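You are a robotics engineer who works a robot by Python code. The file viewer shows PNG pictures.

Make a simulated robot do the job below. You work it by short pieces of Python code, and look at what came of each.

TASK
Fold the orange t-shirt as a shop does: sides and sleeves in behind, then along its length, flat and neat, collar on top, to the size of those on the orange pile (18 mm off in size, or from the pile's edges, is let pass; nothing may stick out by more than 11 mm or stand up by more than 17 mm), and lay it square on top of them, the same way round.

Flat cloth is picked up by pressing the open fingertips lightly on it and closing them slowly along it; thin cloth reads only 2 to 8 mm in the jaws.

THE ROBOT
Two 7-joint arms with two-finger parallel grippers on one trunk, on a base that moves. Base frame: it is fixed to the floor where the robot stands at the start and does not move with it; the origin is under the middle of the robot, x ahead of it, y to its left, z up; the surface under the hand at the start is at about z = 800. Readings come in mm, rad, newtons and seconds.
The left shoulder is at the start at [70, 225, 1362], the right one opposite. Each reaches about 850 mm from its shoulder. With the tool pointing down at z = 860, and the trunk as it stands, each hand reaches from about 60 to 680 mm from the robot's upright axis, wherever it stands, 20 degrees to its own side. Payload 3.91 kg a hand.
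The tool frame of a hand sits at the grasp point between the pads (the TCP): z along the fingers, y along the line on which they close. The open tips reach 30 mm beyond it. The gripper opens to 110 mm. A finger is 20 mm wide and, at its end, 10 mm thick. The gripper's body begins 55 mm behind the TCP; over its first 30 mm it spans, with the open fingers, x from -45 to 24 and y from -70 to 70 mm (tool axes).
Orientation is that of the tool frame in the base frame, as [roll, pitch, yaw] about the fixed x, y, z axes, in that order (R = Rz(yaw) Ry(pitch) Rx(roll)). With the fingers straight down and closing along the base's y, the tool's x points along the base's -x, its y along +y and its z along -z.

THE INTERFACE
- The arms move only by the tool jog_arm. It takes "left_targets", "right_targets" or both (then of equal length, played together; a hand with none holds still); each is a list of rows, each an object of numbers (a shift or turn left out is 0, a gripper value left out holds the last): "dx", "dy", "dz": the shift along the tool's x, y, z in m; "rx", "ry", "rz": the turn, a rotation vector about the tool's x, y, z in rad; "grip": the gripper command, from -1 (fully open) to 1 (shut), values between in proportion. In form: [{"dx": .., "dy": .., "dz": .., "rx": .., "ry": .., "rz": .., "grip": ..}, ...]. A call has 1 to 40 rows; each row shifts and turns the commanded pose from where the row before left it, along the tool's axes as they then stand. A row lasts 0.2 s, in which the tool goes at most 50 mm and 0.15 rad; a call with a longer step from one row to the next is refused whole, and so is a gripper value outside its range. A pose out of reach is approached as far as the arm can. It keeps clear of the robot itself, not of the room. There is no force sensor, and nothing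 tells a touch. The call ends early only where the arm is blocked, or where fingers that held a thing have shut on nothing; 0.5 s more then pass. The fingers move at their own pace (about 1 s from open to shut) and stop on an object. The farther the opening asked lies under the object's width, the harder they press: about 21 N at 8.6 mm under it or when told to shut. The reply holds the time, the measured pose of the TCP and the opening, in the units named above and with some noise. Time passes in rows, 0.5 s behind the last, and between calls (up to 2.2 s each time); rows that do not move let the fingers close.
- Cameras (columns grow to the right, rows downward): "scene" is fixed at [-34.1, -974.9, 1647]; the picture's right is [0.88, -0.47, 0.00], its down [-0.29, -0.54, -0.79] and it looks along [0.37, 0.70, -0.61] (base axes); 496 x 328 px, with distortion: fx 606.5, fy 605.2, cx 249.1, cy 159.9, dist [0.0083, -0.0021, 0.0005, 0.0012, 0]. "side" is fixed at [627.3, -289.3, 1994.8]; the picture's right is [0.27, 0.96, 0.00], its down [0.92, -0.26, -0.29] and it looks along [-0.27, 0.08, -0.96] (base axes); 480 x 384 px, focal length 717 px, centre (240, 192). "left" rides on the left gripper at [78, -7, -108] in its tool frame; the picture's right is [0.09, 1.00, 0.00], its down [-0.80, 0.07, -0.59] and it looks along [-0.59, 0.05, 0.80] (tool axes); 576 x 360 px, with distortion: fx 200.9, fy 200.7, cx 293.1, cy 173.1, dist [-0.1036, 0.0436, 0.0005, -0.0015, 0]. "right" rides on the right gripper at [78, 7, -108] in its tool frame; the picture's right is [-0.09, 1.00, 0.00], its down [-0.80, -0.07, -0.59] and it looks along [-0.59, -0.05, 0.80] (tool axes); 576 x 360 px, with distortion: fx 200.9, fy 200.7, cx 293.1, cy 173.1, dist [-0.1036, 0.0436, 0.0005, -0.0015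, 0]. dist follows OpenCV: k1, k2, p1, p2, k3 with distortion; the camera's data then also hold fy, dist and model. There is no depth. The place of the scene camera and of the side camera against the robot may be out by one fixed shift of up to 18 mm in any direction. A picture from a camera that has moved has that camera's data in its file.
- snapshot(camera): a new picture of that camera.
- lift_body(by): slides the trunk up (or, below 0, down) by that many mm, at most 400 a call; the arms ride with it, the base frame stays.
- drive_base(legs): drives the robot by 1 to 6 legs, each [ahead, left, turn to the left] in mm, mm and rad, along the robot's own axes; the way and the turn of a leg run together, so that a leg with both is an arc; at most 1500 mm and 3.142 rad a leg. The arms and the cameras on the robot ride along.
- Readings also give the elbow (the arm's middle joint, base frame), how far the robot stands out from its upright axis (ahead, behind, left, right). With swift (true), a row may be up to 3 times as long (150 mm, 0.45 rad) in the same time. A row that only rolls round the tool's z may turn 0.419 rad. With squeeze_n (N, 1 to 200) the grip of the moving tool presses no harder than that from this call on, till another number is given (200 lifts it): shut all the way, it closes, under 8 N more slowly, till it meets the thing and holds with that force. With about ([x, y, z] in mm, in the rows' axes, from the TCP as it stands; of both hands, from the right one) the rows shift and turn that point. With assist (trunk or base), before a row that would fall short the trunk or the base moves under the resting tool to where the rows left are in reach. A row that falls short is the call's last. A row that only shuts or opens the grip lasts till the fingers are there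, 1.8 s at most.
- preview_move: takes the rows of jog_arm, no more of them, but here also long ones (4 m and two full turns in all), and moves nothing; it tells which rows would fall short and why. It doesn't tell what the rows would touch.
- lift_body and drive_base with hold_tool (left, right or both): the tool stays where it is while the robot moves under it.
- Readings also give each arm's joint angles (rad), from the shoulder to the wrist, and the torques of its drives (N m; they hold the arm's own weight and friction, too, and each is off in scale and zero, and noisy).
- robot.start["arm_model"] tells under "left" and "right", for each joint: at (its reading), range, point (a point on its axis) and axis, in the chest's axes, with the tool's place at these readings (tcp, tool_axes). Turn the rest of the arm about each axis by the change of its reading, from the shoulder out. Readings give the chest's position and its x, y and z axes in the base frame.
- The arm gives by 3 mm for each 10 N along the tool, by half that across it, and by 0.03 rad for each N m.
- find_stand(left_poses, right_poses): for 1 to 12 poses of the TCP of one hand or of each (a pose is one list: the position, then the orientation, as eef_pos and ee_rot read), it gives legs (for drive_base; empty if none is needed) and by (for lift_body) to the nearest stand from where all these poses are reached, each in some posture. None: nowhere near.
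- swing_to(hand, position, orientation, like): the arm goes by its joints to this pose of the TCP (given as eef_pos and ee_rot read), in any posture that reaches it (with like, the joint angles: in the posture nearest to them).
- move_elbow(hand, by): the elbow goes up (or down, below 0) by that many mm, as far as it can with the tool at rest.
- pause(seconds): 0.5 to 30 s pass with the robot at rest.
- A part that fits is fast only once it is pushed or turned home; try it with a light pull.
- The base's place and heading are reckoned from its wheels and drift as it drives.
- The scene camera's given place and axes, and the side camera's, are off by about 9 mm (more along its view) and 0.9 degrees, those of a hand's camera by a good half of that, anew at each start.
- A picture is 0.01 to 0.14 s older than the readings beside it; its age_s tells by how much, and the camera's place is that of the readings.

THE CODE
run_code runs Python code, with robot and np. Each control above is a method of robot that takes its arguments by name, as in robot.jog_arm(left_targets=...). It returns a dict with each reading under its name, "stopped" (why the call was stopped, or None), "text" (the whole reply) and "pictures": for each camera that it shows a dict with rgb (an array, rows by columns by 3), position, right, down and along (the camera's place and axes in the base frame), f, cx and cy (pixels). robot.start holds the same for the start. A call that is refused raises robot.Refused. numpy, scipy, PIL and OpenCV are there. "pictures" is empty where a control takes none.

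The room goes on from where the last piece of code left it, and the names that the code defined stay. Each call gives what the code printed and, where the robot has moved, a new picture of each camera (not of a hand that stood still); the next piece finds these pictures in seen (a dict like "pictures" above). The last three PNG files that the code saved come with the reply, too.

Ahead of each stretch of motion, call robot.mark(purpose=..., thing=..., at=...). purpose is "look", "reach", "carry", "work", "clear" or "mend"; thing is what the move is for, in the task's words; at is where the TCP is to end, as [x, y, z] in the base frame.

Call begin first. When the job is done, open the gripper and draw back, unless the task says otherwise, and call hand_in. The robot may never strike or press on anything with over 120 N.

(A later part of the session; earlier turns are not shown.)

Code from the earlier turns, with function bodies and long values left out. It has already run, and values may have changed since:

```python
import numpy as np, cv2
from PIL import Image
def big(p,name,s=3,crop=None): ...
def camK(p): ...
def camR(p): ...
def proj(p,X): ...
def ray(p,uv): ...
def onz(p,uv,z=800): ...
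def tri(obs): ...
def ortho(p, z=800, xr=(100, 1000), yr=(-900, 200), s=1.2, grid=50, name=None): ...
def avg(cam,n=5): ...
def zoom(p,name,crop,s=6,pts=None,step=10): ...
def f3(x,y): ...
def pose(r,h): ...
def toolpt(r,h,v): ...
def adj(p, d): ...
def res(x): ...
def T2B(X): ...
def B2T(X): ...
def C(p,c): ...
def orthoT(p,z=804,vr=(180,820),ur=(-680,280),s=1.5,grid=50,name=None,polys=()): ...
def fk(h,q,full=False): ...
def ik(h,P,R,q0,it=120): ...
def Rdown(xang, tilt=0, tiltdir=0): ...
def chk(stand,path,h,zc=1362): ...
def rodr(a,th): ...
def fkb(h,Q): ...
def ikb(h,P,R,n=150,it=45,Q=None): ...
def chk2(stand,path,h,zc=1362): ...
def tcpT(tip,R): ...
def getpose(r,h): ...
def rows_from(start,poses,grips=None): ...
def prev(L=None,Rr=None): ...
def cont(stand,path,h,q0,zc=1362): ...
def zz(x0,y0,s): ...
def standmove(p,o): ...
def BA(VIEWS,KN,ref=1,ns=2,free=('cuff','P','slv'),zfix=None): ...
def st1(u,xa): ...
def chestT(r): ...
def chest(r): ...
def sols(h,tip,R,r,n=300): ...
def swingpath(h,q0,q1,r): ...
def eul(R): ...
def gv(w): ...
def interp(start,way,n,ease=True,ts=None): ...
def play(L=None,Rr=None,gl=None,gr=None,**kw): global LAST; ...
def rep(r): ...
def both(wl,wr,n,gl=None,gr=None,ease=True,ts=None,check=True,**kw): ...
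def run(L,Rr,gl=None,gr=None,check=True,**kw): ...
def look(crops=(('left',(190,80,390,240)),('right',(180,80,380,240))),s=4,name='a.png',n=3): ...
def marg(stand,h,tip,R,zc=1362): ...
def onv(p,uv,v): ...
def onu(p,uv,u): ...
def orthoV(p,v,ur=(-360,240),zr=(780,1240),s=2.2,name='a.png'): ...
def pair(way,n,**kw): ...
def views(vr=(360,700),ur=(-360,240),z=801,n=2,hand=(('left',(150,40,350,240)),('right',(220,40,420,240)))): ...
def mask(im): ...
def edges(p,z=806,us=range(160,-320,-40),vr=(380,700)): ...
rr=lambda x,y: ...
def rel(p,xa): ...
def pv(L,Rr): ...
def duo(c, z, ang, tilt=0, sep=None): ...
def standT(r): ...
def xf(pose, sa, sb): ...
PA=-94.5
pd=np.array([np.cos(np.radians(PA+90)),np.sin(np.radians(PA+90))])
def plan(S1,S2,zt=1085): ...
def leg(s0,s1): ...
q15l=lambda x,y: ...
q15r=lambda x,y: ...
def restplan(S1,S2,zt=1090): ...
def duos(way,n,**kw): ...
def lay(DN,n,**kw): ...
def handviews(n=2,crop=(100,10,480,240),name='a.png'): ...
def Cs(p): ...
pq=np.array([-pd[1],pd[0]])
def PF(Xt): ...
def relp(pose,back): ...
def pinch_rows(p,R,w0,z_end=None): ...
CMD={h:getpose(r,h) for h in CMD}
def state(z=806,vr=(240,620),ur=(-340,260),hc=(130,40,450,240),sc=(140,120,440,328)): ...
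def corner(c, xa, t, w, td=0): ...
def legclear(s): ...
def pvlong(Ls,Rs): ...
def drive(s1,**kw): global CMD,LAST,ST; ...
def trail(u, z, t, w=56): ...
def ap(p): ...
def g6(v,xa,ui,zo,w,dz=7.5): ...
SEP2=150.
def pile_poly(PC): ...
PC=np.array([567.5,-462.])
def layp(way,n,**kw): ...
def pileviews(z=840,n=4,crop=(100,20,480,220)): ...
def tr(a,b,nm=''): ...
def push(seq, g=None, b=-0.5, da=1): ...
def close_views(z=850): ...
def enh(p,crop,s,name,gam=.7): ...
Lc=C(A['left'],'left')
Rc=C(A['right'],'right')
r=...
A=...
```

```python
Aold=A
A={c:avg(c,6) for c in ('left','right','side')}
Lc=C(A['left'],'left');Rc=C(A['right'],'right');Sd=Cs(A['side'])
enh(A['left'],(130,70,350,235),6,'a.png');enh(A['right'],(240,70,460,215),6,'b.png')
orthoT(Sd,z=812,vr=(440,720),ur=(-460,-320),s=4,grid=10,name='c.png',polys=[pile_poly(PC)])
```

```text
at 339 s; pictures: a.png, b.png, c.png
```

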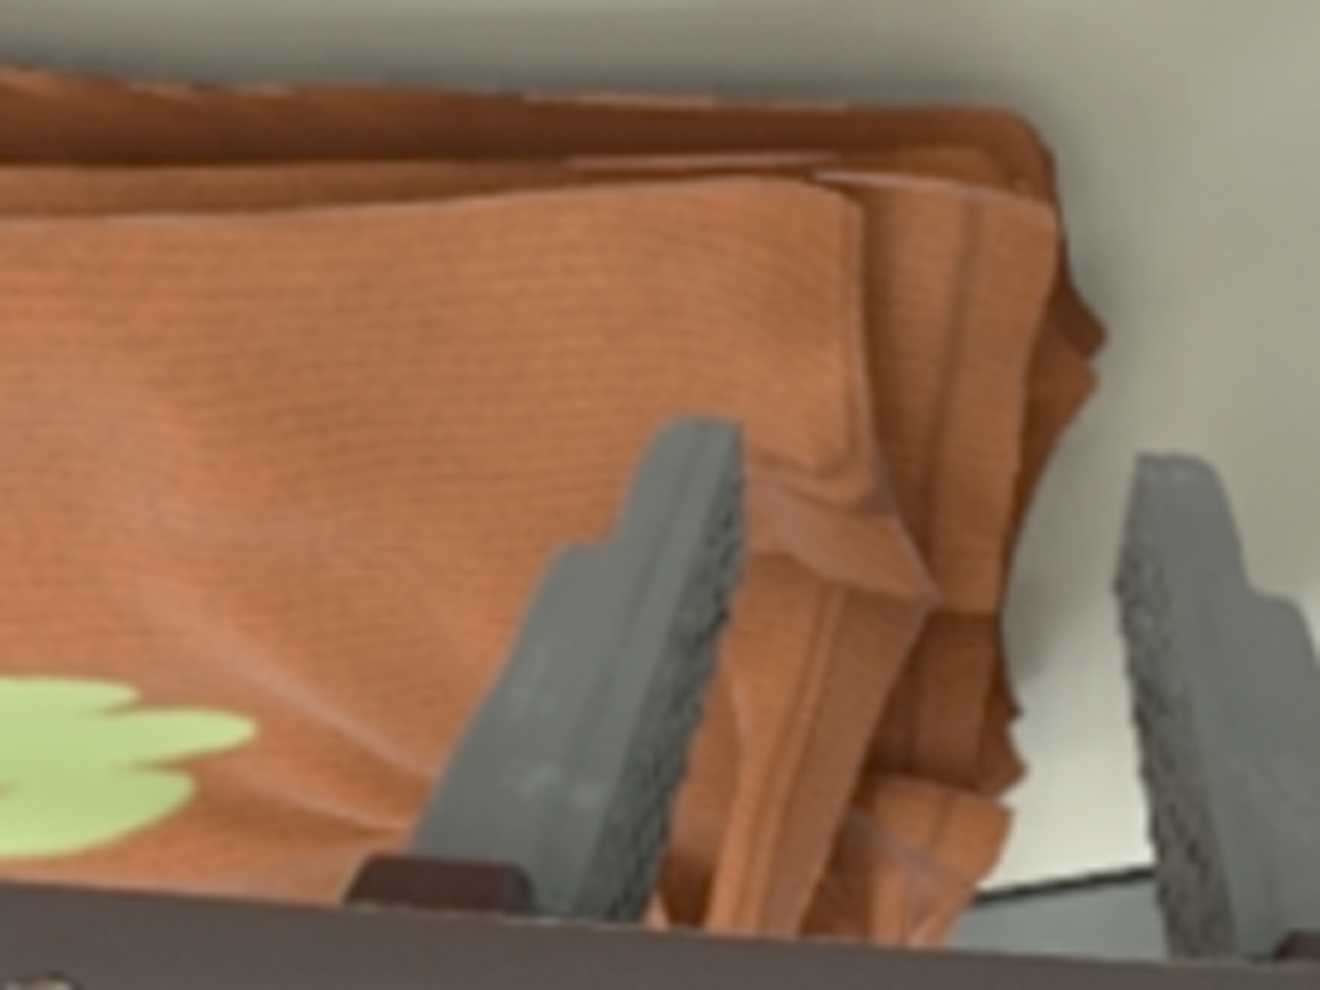

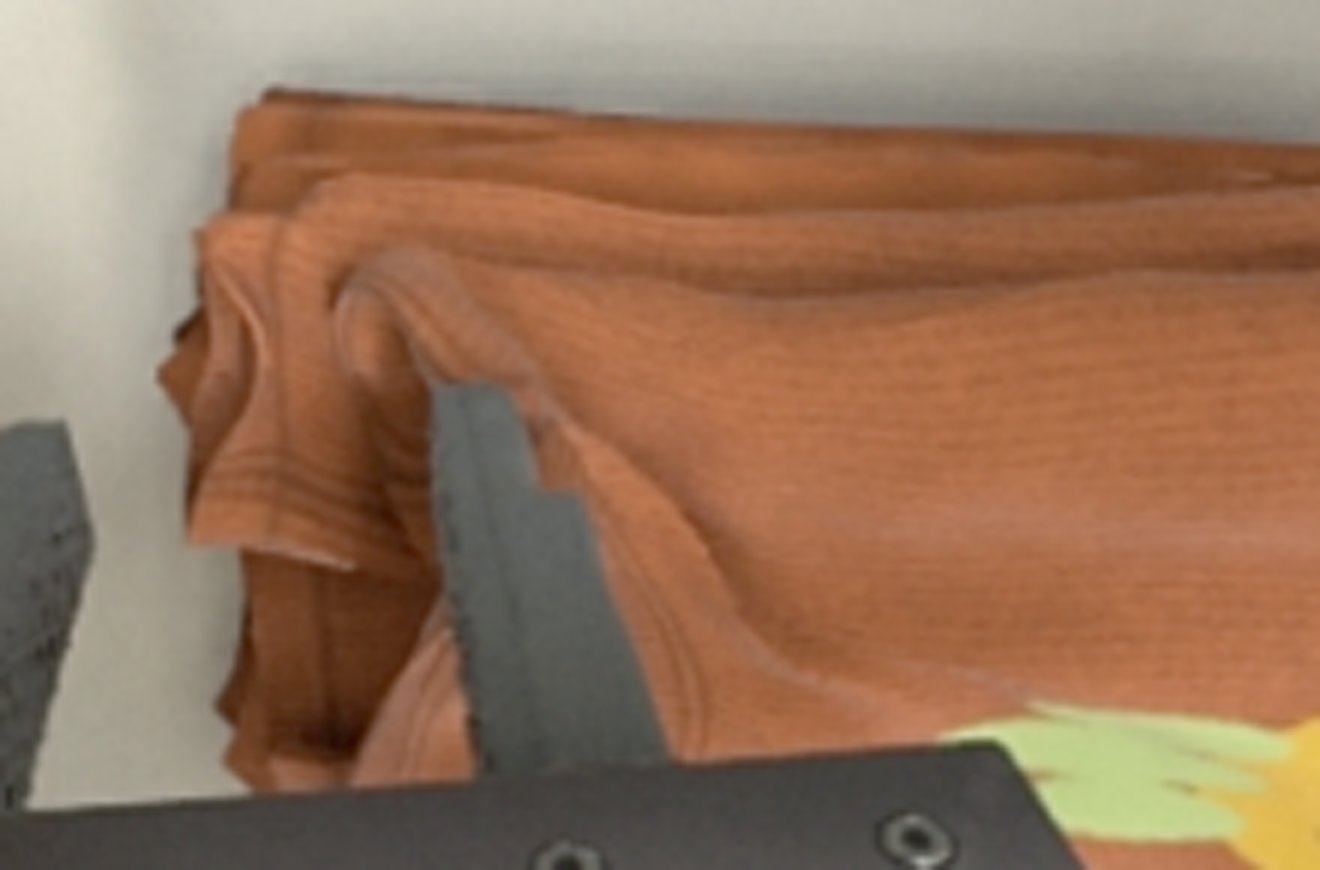

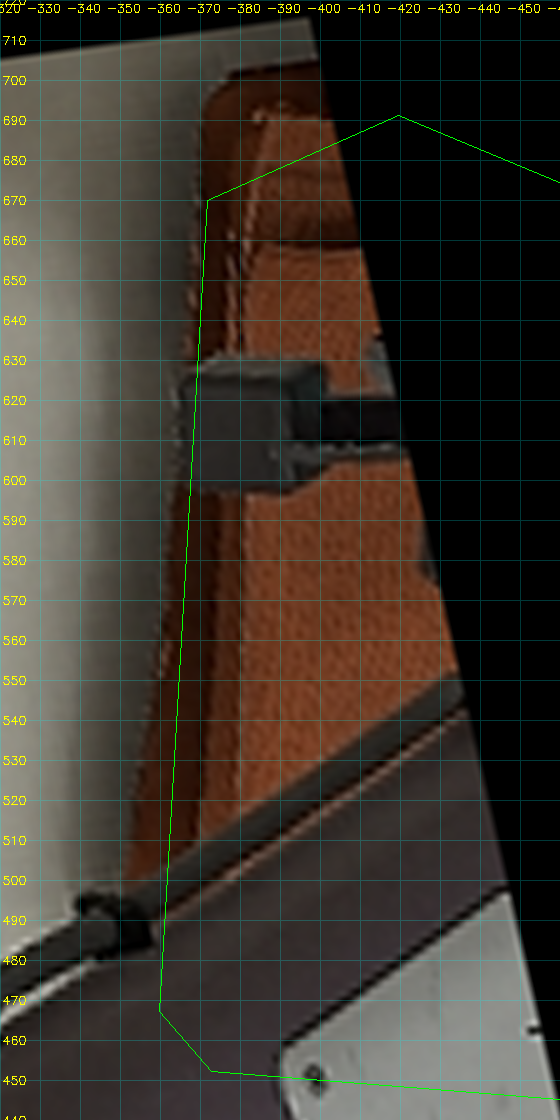

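```python
zL=zz(130,70,6);zR=zz(240,70,6)
def tr(a,b,nm=''):
    X,e=tri([(Lc,zL(*a)),(Rc,zR(*b))]);X=B2T(X);print(nm,PF(X)[0],np.round(e,1).tolist());return X
t1=tr((1097,380),(222,762),'pile top tip L');t2=tr((1028,772),(157,374),'pile top tip R')
tr((1105,338),(218,710),'pile low tip L');tr((1022,716),(175,335),'pile low tip R')
tr((1012,810),(188,544),'hem F flap corner')
tr((257,730),(940,737),'leaf tip')
tr((1002,614),(272,762),'hem N flap corner')
for nm,p,zf,q,zs_ in [('L shoulder corner',Lc,zL,(858,202),(850,860)),('L hem corner',Lc,zL,(1052,210),(838,848)),('L collar tip',Lc,zL,(937,600),(855,865,875)),('L collar base',Lc,zL,(890,505),(850,860)),
   ('R hem corner',Rc,zR,(200,235),(838,848)),('R shoulder loop',Rc,zR,(345,290),(855,865)),('R sh top',Rc,zR,(440,370),(865,875,885)),('R collar tip?',Rc,zR,(540,420),(865,875,885))]:
    print(nm,[PF(B2T(onz(p,zf(*q)[None],z)))[0].tolist() for z in zs_])
S0=Cs(Aold['side'])
a=orthoT(S0,z=812,vr=(440,720),ur=(-420,-330),s=4,grid=10);b=orthoT(Sd,z=812,vr=(440,720),ur=(-420,-330),s=4,grid=10)
Image.fromarray(np.hstack([a,b])).save('a.png')
```

```text
pile top tip L [134.3  53.4 827.7] [[0.2, 0.0], [0.2, -0.0]]
pile top tip R [134.6 -52.1 826. ] [[0.0, 0.0], [0.1, -0.0]]
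pile low tip L [141.2  53.5 808.4] [[-0.1, -0.0], [-0.1, 0.0]]
pile low tip R [137.5 -51.7 806. ] [[-0.2, -0.0], [-0.2, 0.0]]
hem F flap corner [121.2 -32.  856.9] [[0.3, 0.1], [0.3, -0.0]]
leaf tip [-18.9   2.3 857. ] [[-0.4, 0.1], [-0.3, -0.1]]
hem N flap corner [111.3  21.9 858.4] [[-0.6, -0.1], [-0.5, 0.1]]
L shoulder corner [[83.6, 93.5, 850.0], [82.2, 96.8, 860.0]]
L hem corner [[117.3, 89.4, 838.0], [114.2, 92.6, 848.0]]
L collar tip [[100.5, 23.0, 855.0], [98.1, 30.4, 865.0], [95.6, 37.9, 875.0]]
L collar base [[91.6, 40.3, 850.0], [89.8, 46.6, 860.0]]
R hem corner [[117.3, -84.8, 838.0], [113.9, -88.2, 848.0]]
R shoulder loop [[88.3, -81.4, 855.0], [86.1, -85.3, 865.0]]
R sh top [[72.0, -72.4, 865.0], [70.6, -77.1, 875.0], [69.2, -81.8, 885.0]]
R collar tip? [[56.4, -64.2, 865.0], [55.9, -69.4, 875.0], [55.4, -74.6, 885.0]]
at 339 s; pictures: a.png
```

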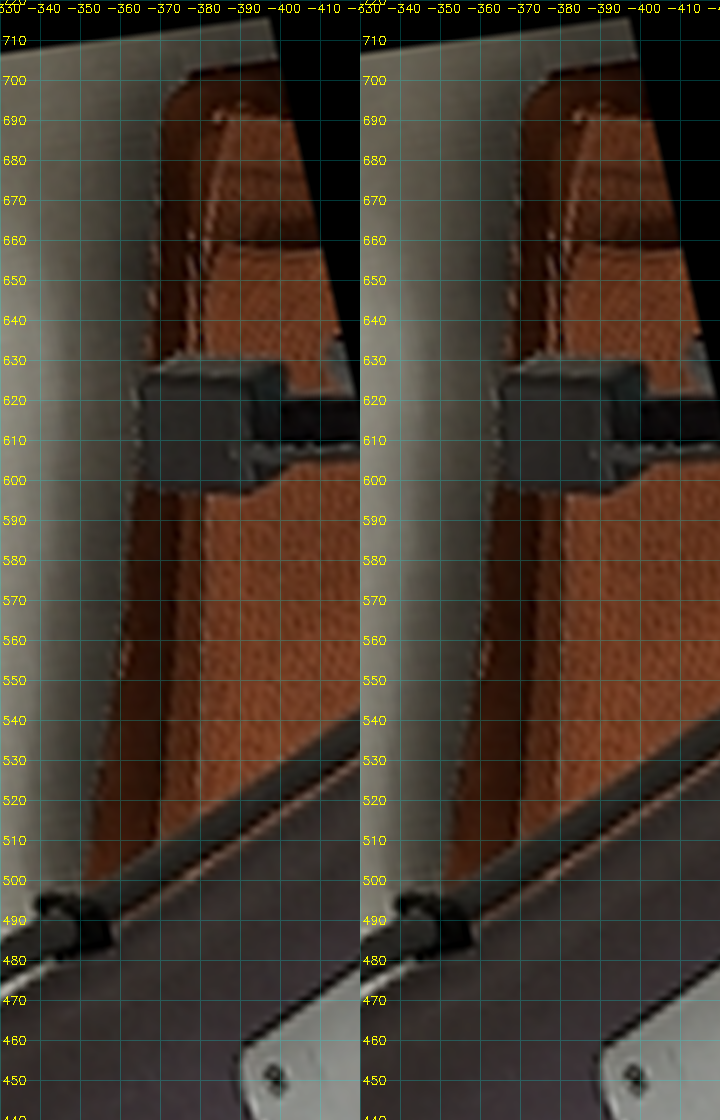

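```python
PC=PC+pd*13.2
def epi(pa,uv,pb,zs):
    return [(z,proj(pb,onz(pa,np.array([uv]),z))[0]) for z in zs]
im=np.clip(A['right']['rgb'][110:215,260:400].astype(float)/255*1.35,0,1)**.7
im=cv2.resize((im*255).astype(np.uint8),None,fx=9,fy=9,interpolation=cv2.INTER_CUBIC)
for q,col in [((937,600),(0,255,0)),((890,505),(0,255,255)),((840,585),(255,255,0)),((800,925),(0,0,255))]:
    for z,p in epi(Lc,zL(*q),Rc,[850,860,870,880,890]):
        c=(int((p[0]-260+.5)*9),int((p[1]-110+.5)*9));cv2.circle(im,c,4,col,1);cv2.putText(im,str(z),(c[0]+6,c[1]),0,.45,col,1)
        print(q,z,p.round(1),PF(B2T(onz(Lc,zL(*q)[None],z)))[0])
Image.fromarray(im).save('a.png')
enh(A['left'],(220,130,340,232),10,'b.png')
```

```text
(937, 600) 850 [292.9 191.3] [ 88.5  19.2 850. ]
(937, 600) 860 [293.6 201. ] [ 86.1  26.7 860. ]
(937, 600) 870 [294.4 211.1] [ 83.7  34.2 870. ]
(937, 600) 880 [295.1 221.3] [ 81.2  41.6 880. ]
(937, 600) 890 [295.9 231.8] [ 78.8  49.1 890. ]
(890, 505) 850 [301.5 203.6] [ 78.4  40.3 850. ]
(890, 505) 860 [301.8 212.4] [ 76.6  46.6 860. ]
(890, 505) 870 [302.1 221.5] [ 74.7  52.9 870. ]
(890, 505) 880 [302.5 230.9] [ 72.8  59.1 880. ]
(890, 505) 890 [302.8 240.5] [ 71.   65.4 890. ]
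(840, 585) 850 [307.1 194.9] [ 70.2  23.5 850. ]
(840, 585) 860 [307.2 204.5] [ 68.8  30.7 860. ]
(840, 585) 870 [307.3 214.4] [ 67.5  37.9 870. ]
(840, 585) 880 [307.3 224.5] [ 66.1  45.2 880. ]
(840, 585) 890 [307.4 234.9] [ 64.7  52.4 890. ]
(800, 925) 850 [309.6 125.1] [ 64.  -71.9 850. ]
(800, 925) 860 [309.6 141. ] [ 63.  -59.3 860. ]
(800, 925) 870 [309.7 157.2] [ 61.9 -46.7 870. ]
(800, 925) 880 [309.7 173.5] [ 60.9 -34.1 880. ]
(800, 925) 890 [309.7 189.8] [ 59.9 -21.5 890. ]
at 339 s; pictures: a.png, b.png
```

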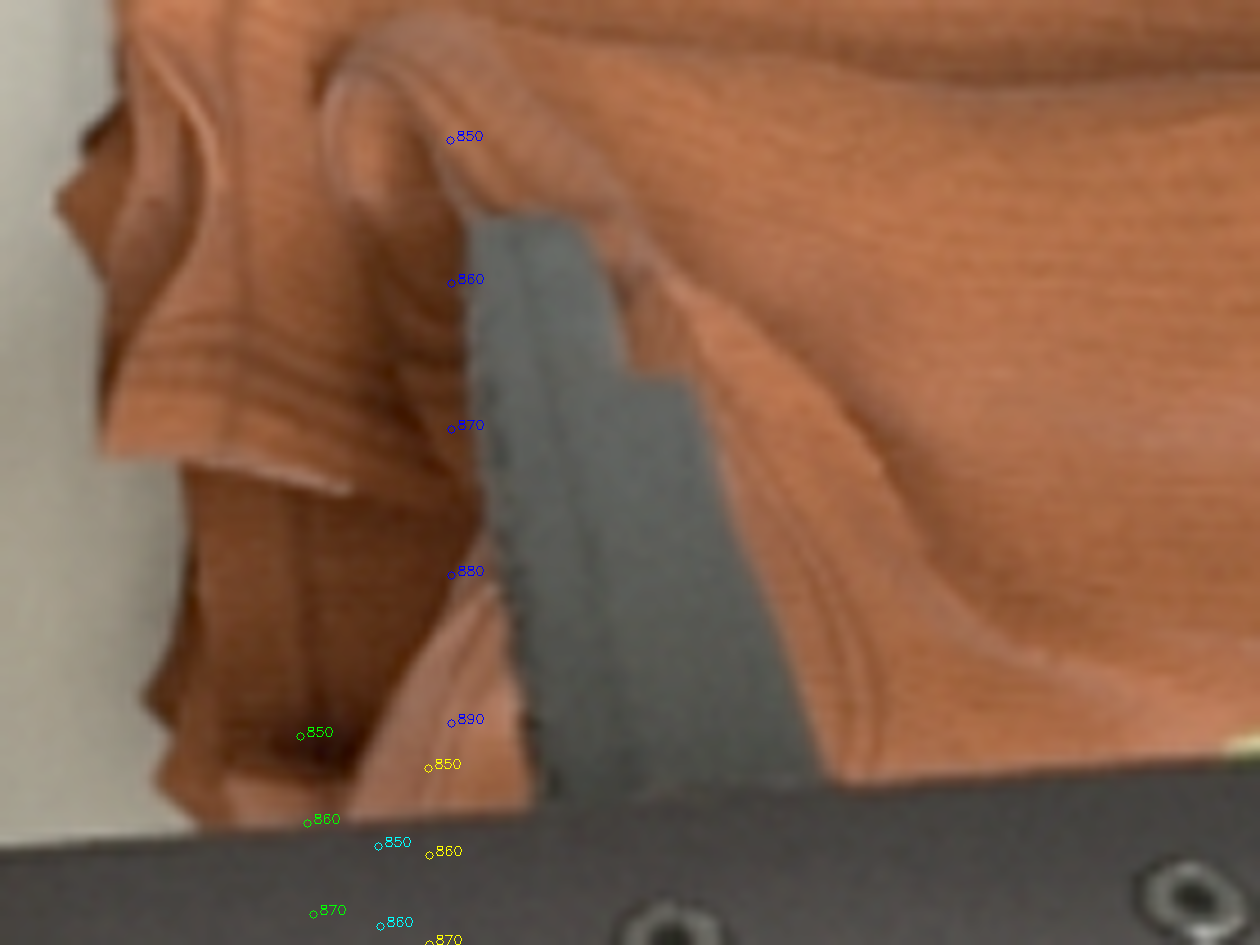

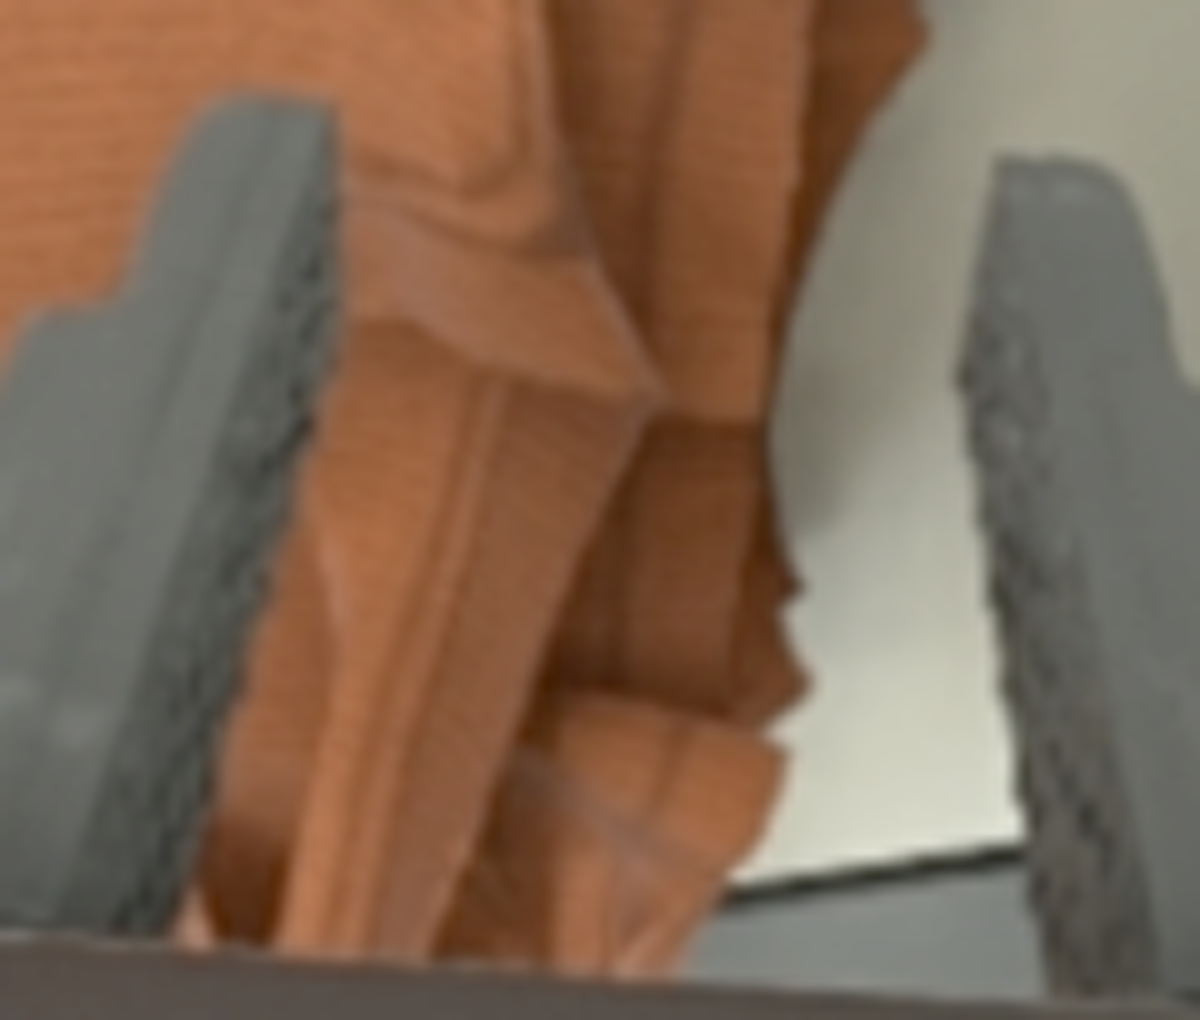

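```python
def hp(h,a,b,z,t=0,s=0,da=0):
    # pile frame; t: fingertips lean toward the wall, s: fingertips lean toward the middle
    sg=1 if h=='left' else -1
    tv=t*pd-sg*s*pq;ang=np.degrees(np.arctan2(tv[1],tv[0]))
    return np.r_[PC+pd*a+pq*b,z],Rdown((180 if h=='left' else 0)+PA+da,np.hypot(t,s),ang)
print(PF(CMD['left'][0]),PF(CMD['right'][0]))
robot.mark(purpose='reach',thing='orange t-shirt: its two shoulders, top half only',at=[float(x) for x in T2B(hp('left',60,59,884)[0])])
wl=[hp('left',63,63,890,4,3),hp('left',60,59,874,0,4),hp('left',60,59,854,-2,4)]
wr=[hp('right',56,-72,893,7,3),hp('right',52,-71,876,5,4),hp('right',52,-71,857,4,4)]
r=both(wl,wr,9,gl=[44]*9,gr=[48]*9)
if r: A=close_views()
```

```text
[[ 74.   74.5 902.8]] [[ 76.6 -75.5 902.8]]
left [ 645.1 -409.9  854.5] err [-0.  -1.   0.5] [-0.  -0.3  0.1] w 43.3 tq [29.95, -1.44, 3.89, -1.68, -0.1, -0.16, 0.1]
right [ 627.9 -537.8  857. ] err [ 1.   0.1 -0. ] [ 0.3 -0.   0.1] w 48.1 tq [17.33, -0.25, 4.23, -2.37, 0.45, 0.03, 0.04]
at 342 s; pictures: scene, right, left, side, b.png, c.png, a.png
```

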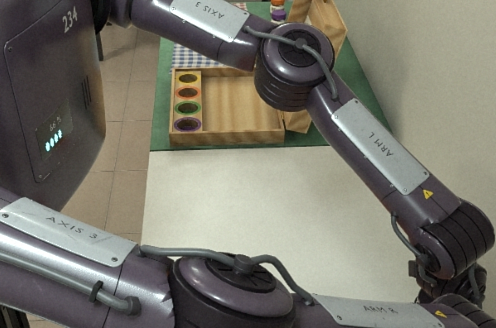

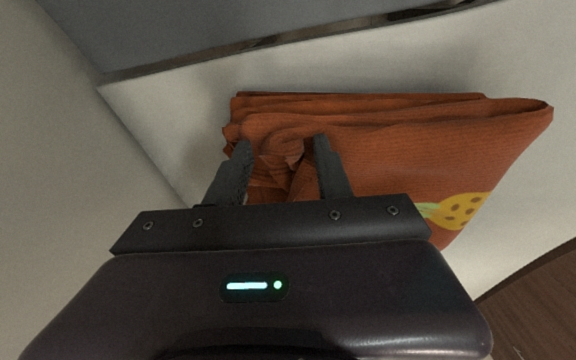

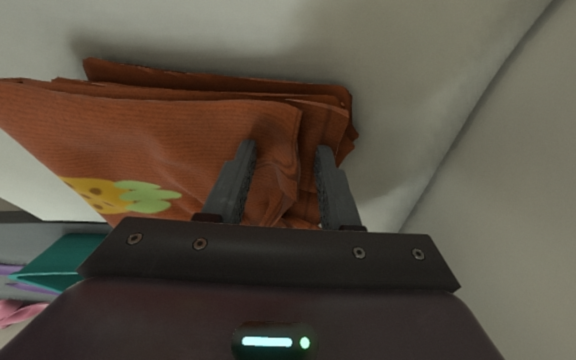

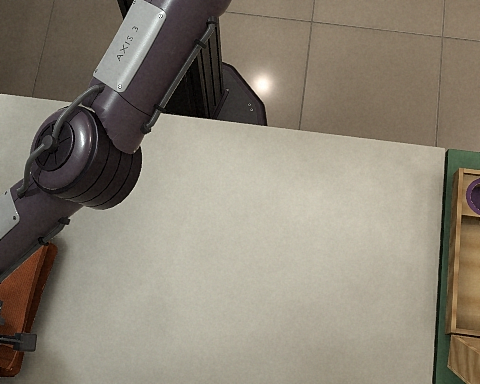

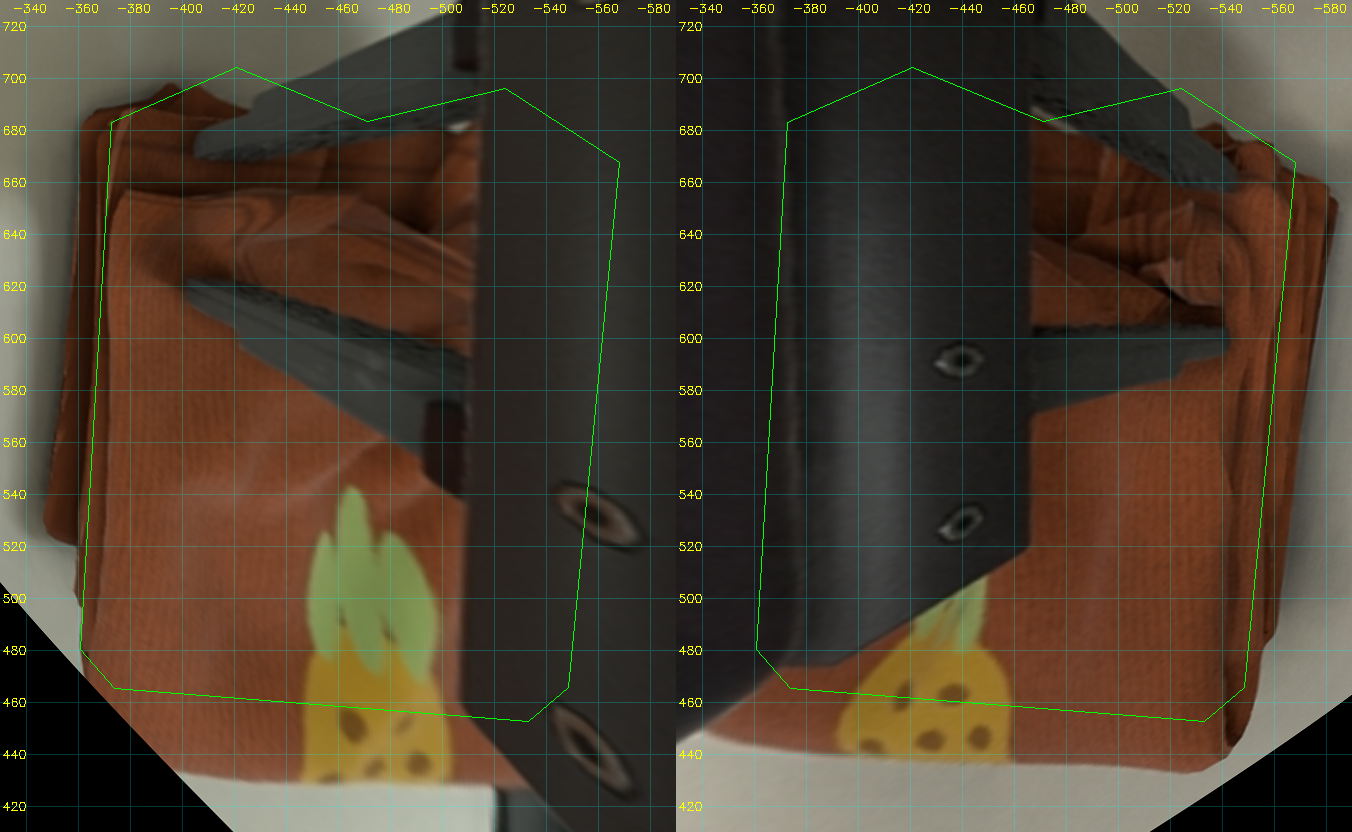

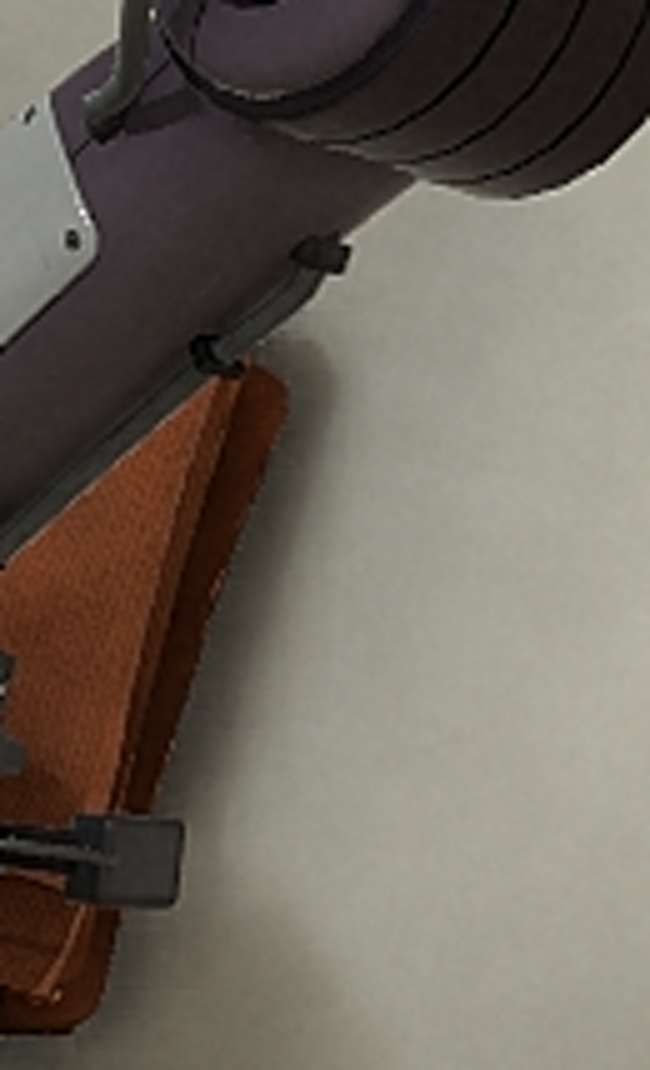

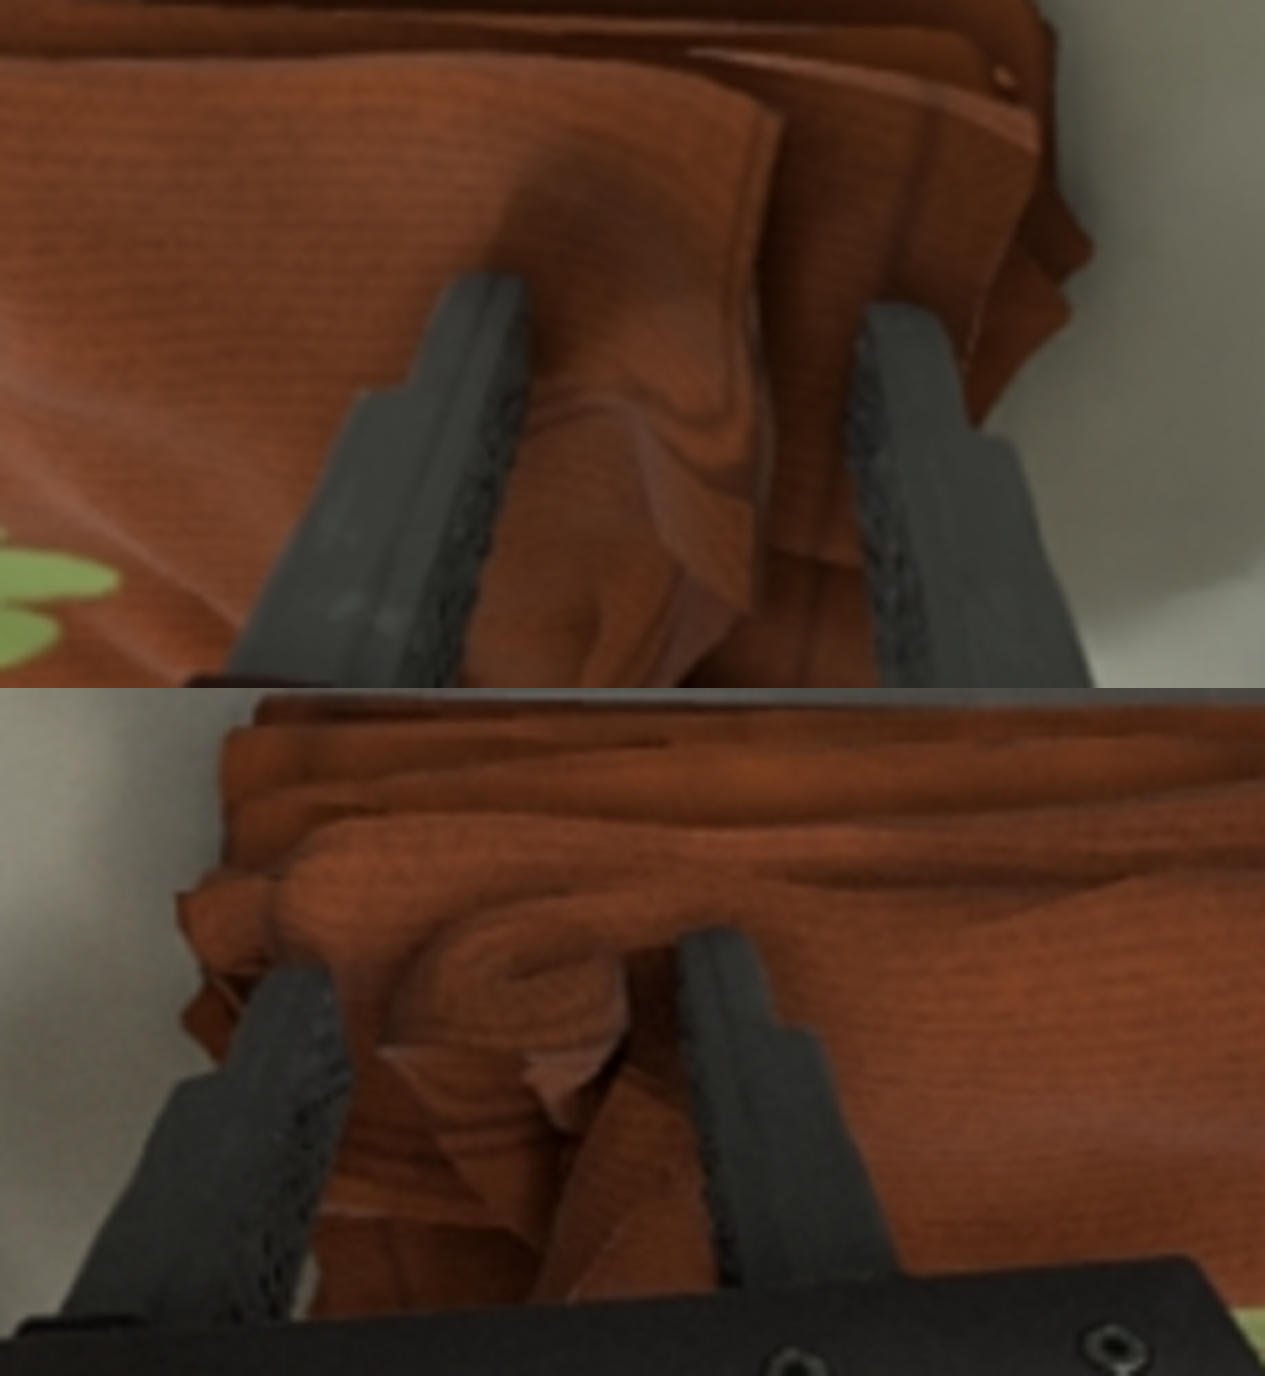

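```python
Rr=[hp('right',52,-71,z,4,4) for z in (865,877,888)]+[hp('right',48,-71,893,3,4),hp('right',43,-71,894,2,4),hp('right',42,-71,894,2,4)]
r=run(None,Rr,None,[48,48,56,66,70,70])
if r:
    A={c:avg(c,5) for c in ('left','right')}
    Lc=C(A['left'],'left');Rc=C(A['right'],'right')
    enh(A['left'],(200,110,350,232),8,'a.png');enh(A['right'],(230,90,390,210),8,'b.png')
```

```text
left [ 645.  -409.4  854.2] err [-0.1 -0.5  0.2] [ 0.1 -0.3  0.1] w 43.3 tq [29.19, -2.2, 4.0, -1.23, -0.04, -0.17, 0.1]
right [ 618.3 -537.3  893.8] err [ 1.3 -0.1 -0.2] [-0.1 -0.2  0. ] w 70.3 tq [18.04, 0.7, 5.37, -2.58, 0.25, -0.04, 0.17]
at 346 s; pictures: scene, right, side, a.png, b.png
```

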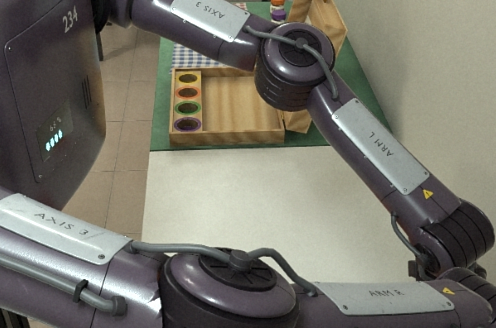

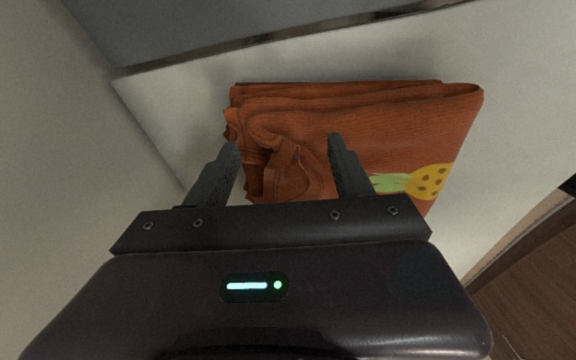

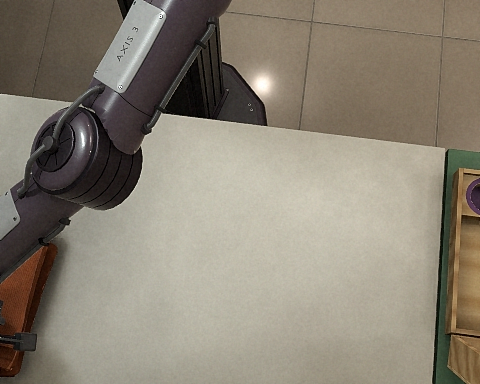

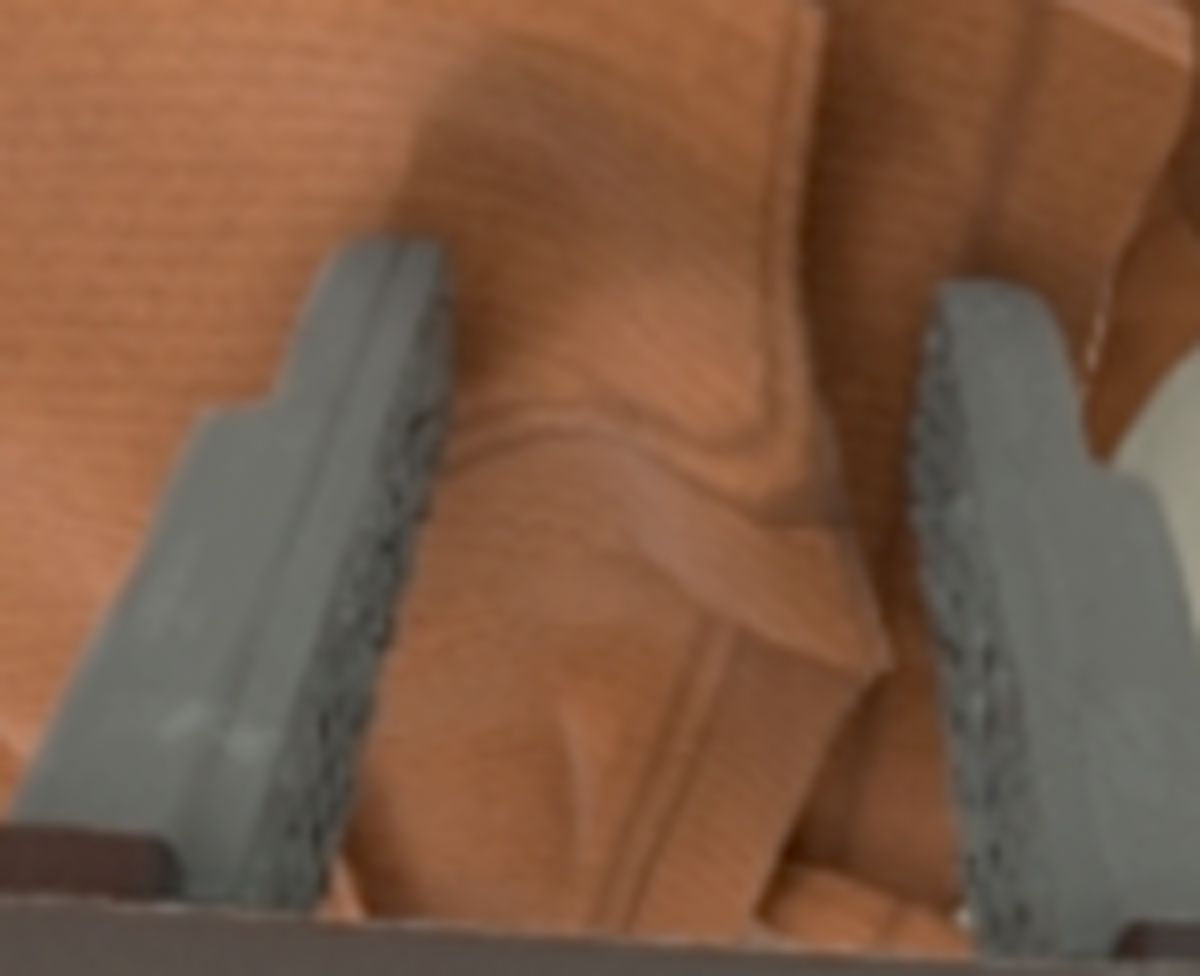

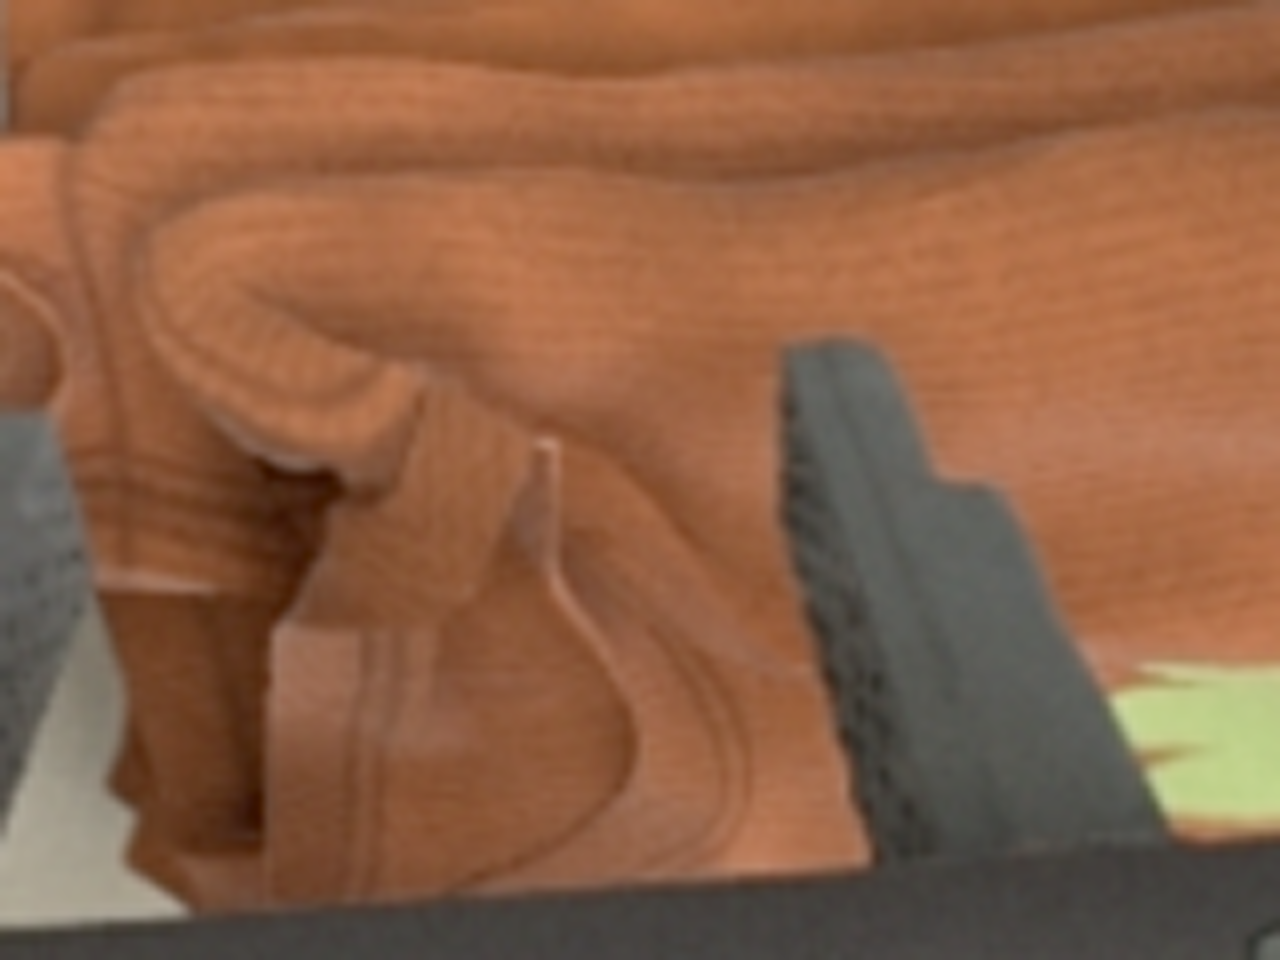

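```python
Rr=[hp('right',42,-70,z,2,4) for z in (884,873,865,861.5)];L=[hp('left',60,59,854,-2,4)]*4
gl=[44]*4;gr=[70]*4
wR=[64,58,52,46,40,34,28,22,16,10,4,0,0,0];wRl=[69,63.5,57.5,51.5,45.5,39.5,33.5,27.5,21.5,15.5,10,6,5,5]
wL=[44,44,41,37,33,29,25,21,16,10,4,0,0,0];wLl=[44,44,43,40,36.5,32.5,28.5,24.5,20.5,15.5,10,6,4,4]
for a,b in zip(wLl,wRl):
    fl=82-13*(44-a)/40;fr=77-9*(70-b)/65
    L.append(hp('left',fl-a/2,59,854,-2*a/44,4));Rr.append(hp('right',fr-b/2,-70,861.5-2*(70-b)/65,2+2*(70-b)/65,4))
r=run(L,Rr,gl+wL,gr+wR)
if r:
    A=close_views()
    enh(A['left'],(200,100,370,225),7,'a.png');enh(A['right'],(200,90,370,210),7,'c.png')
```

```text
left [ 651.3 -409.6  853.8] err [-0.7 -0.2 -0.2] [ 0.2  0.  -0.2] w 2.6 tq [29.59, -2.27, 3.93, -1.93, 0.01, -0.07, 0.12]
right [ 642.3 -537.6  858.8] err [ 1.9  0.3 -0.7] [0.  0.1 0.3] w 5.5 tq [18.49, -0.13, 3.07, -3.57, 0.43, -0.23, -0.01]
at 353 s; pictures: scene, right, left, side, b.png, a.png, c.png
```

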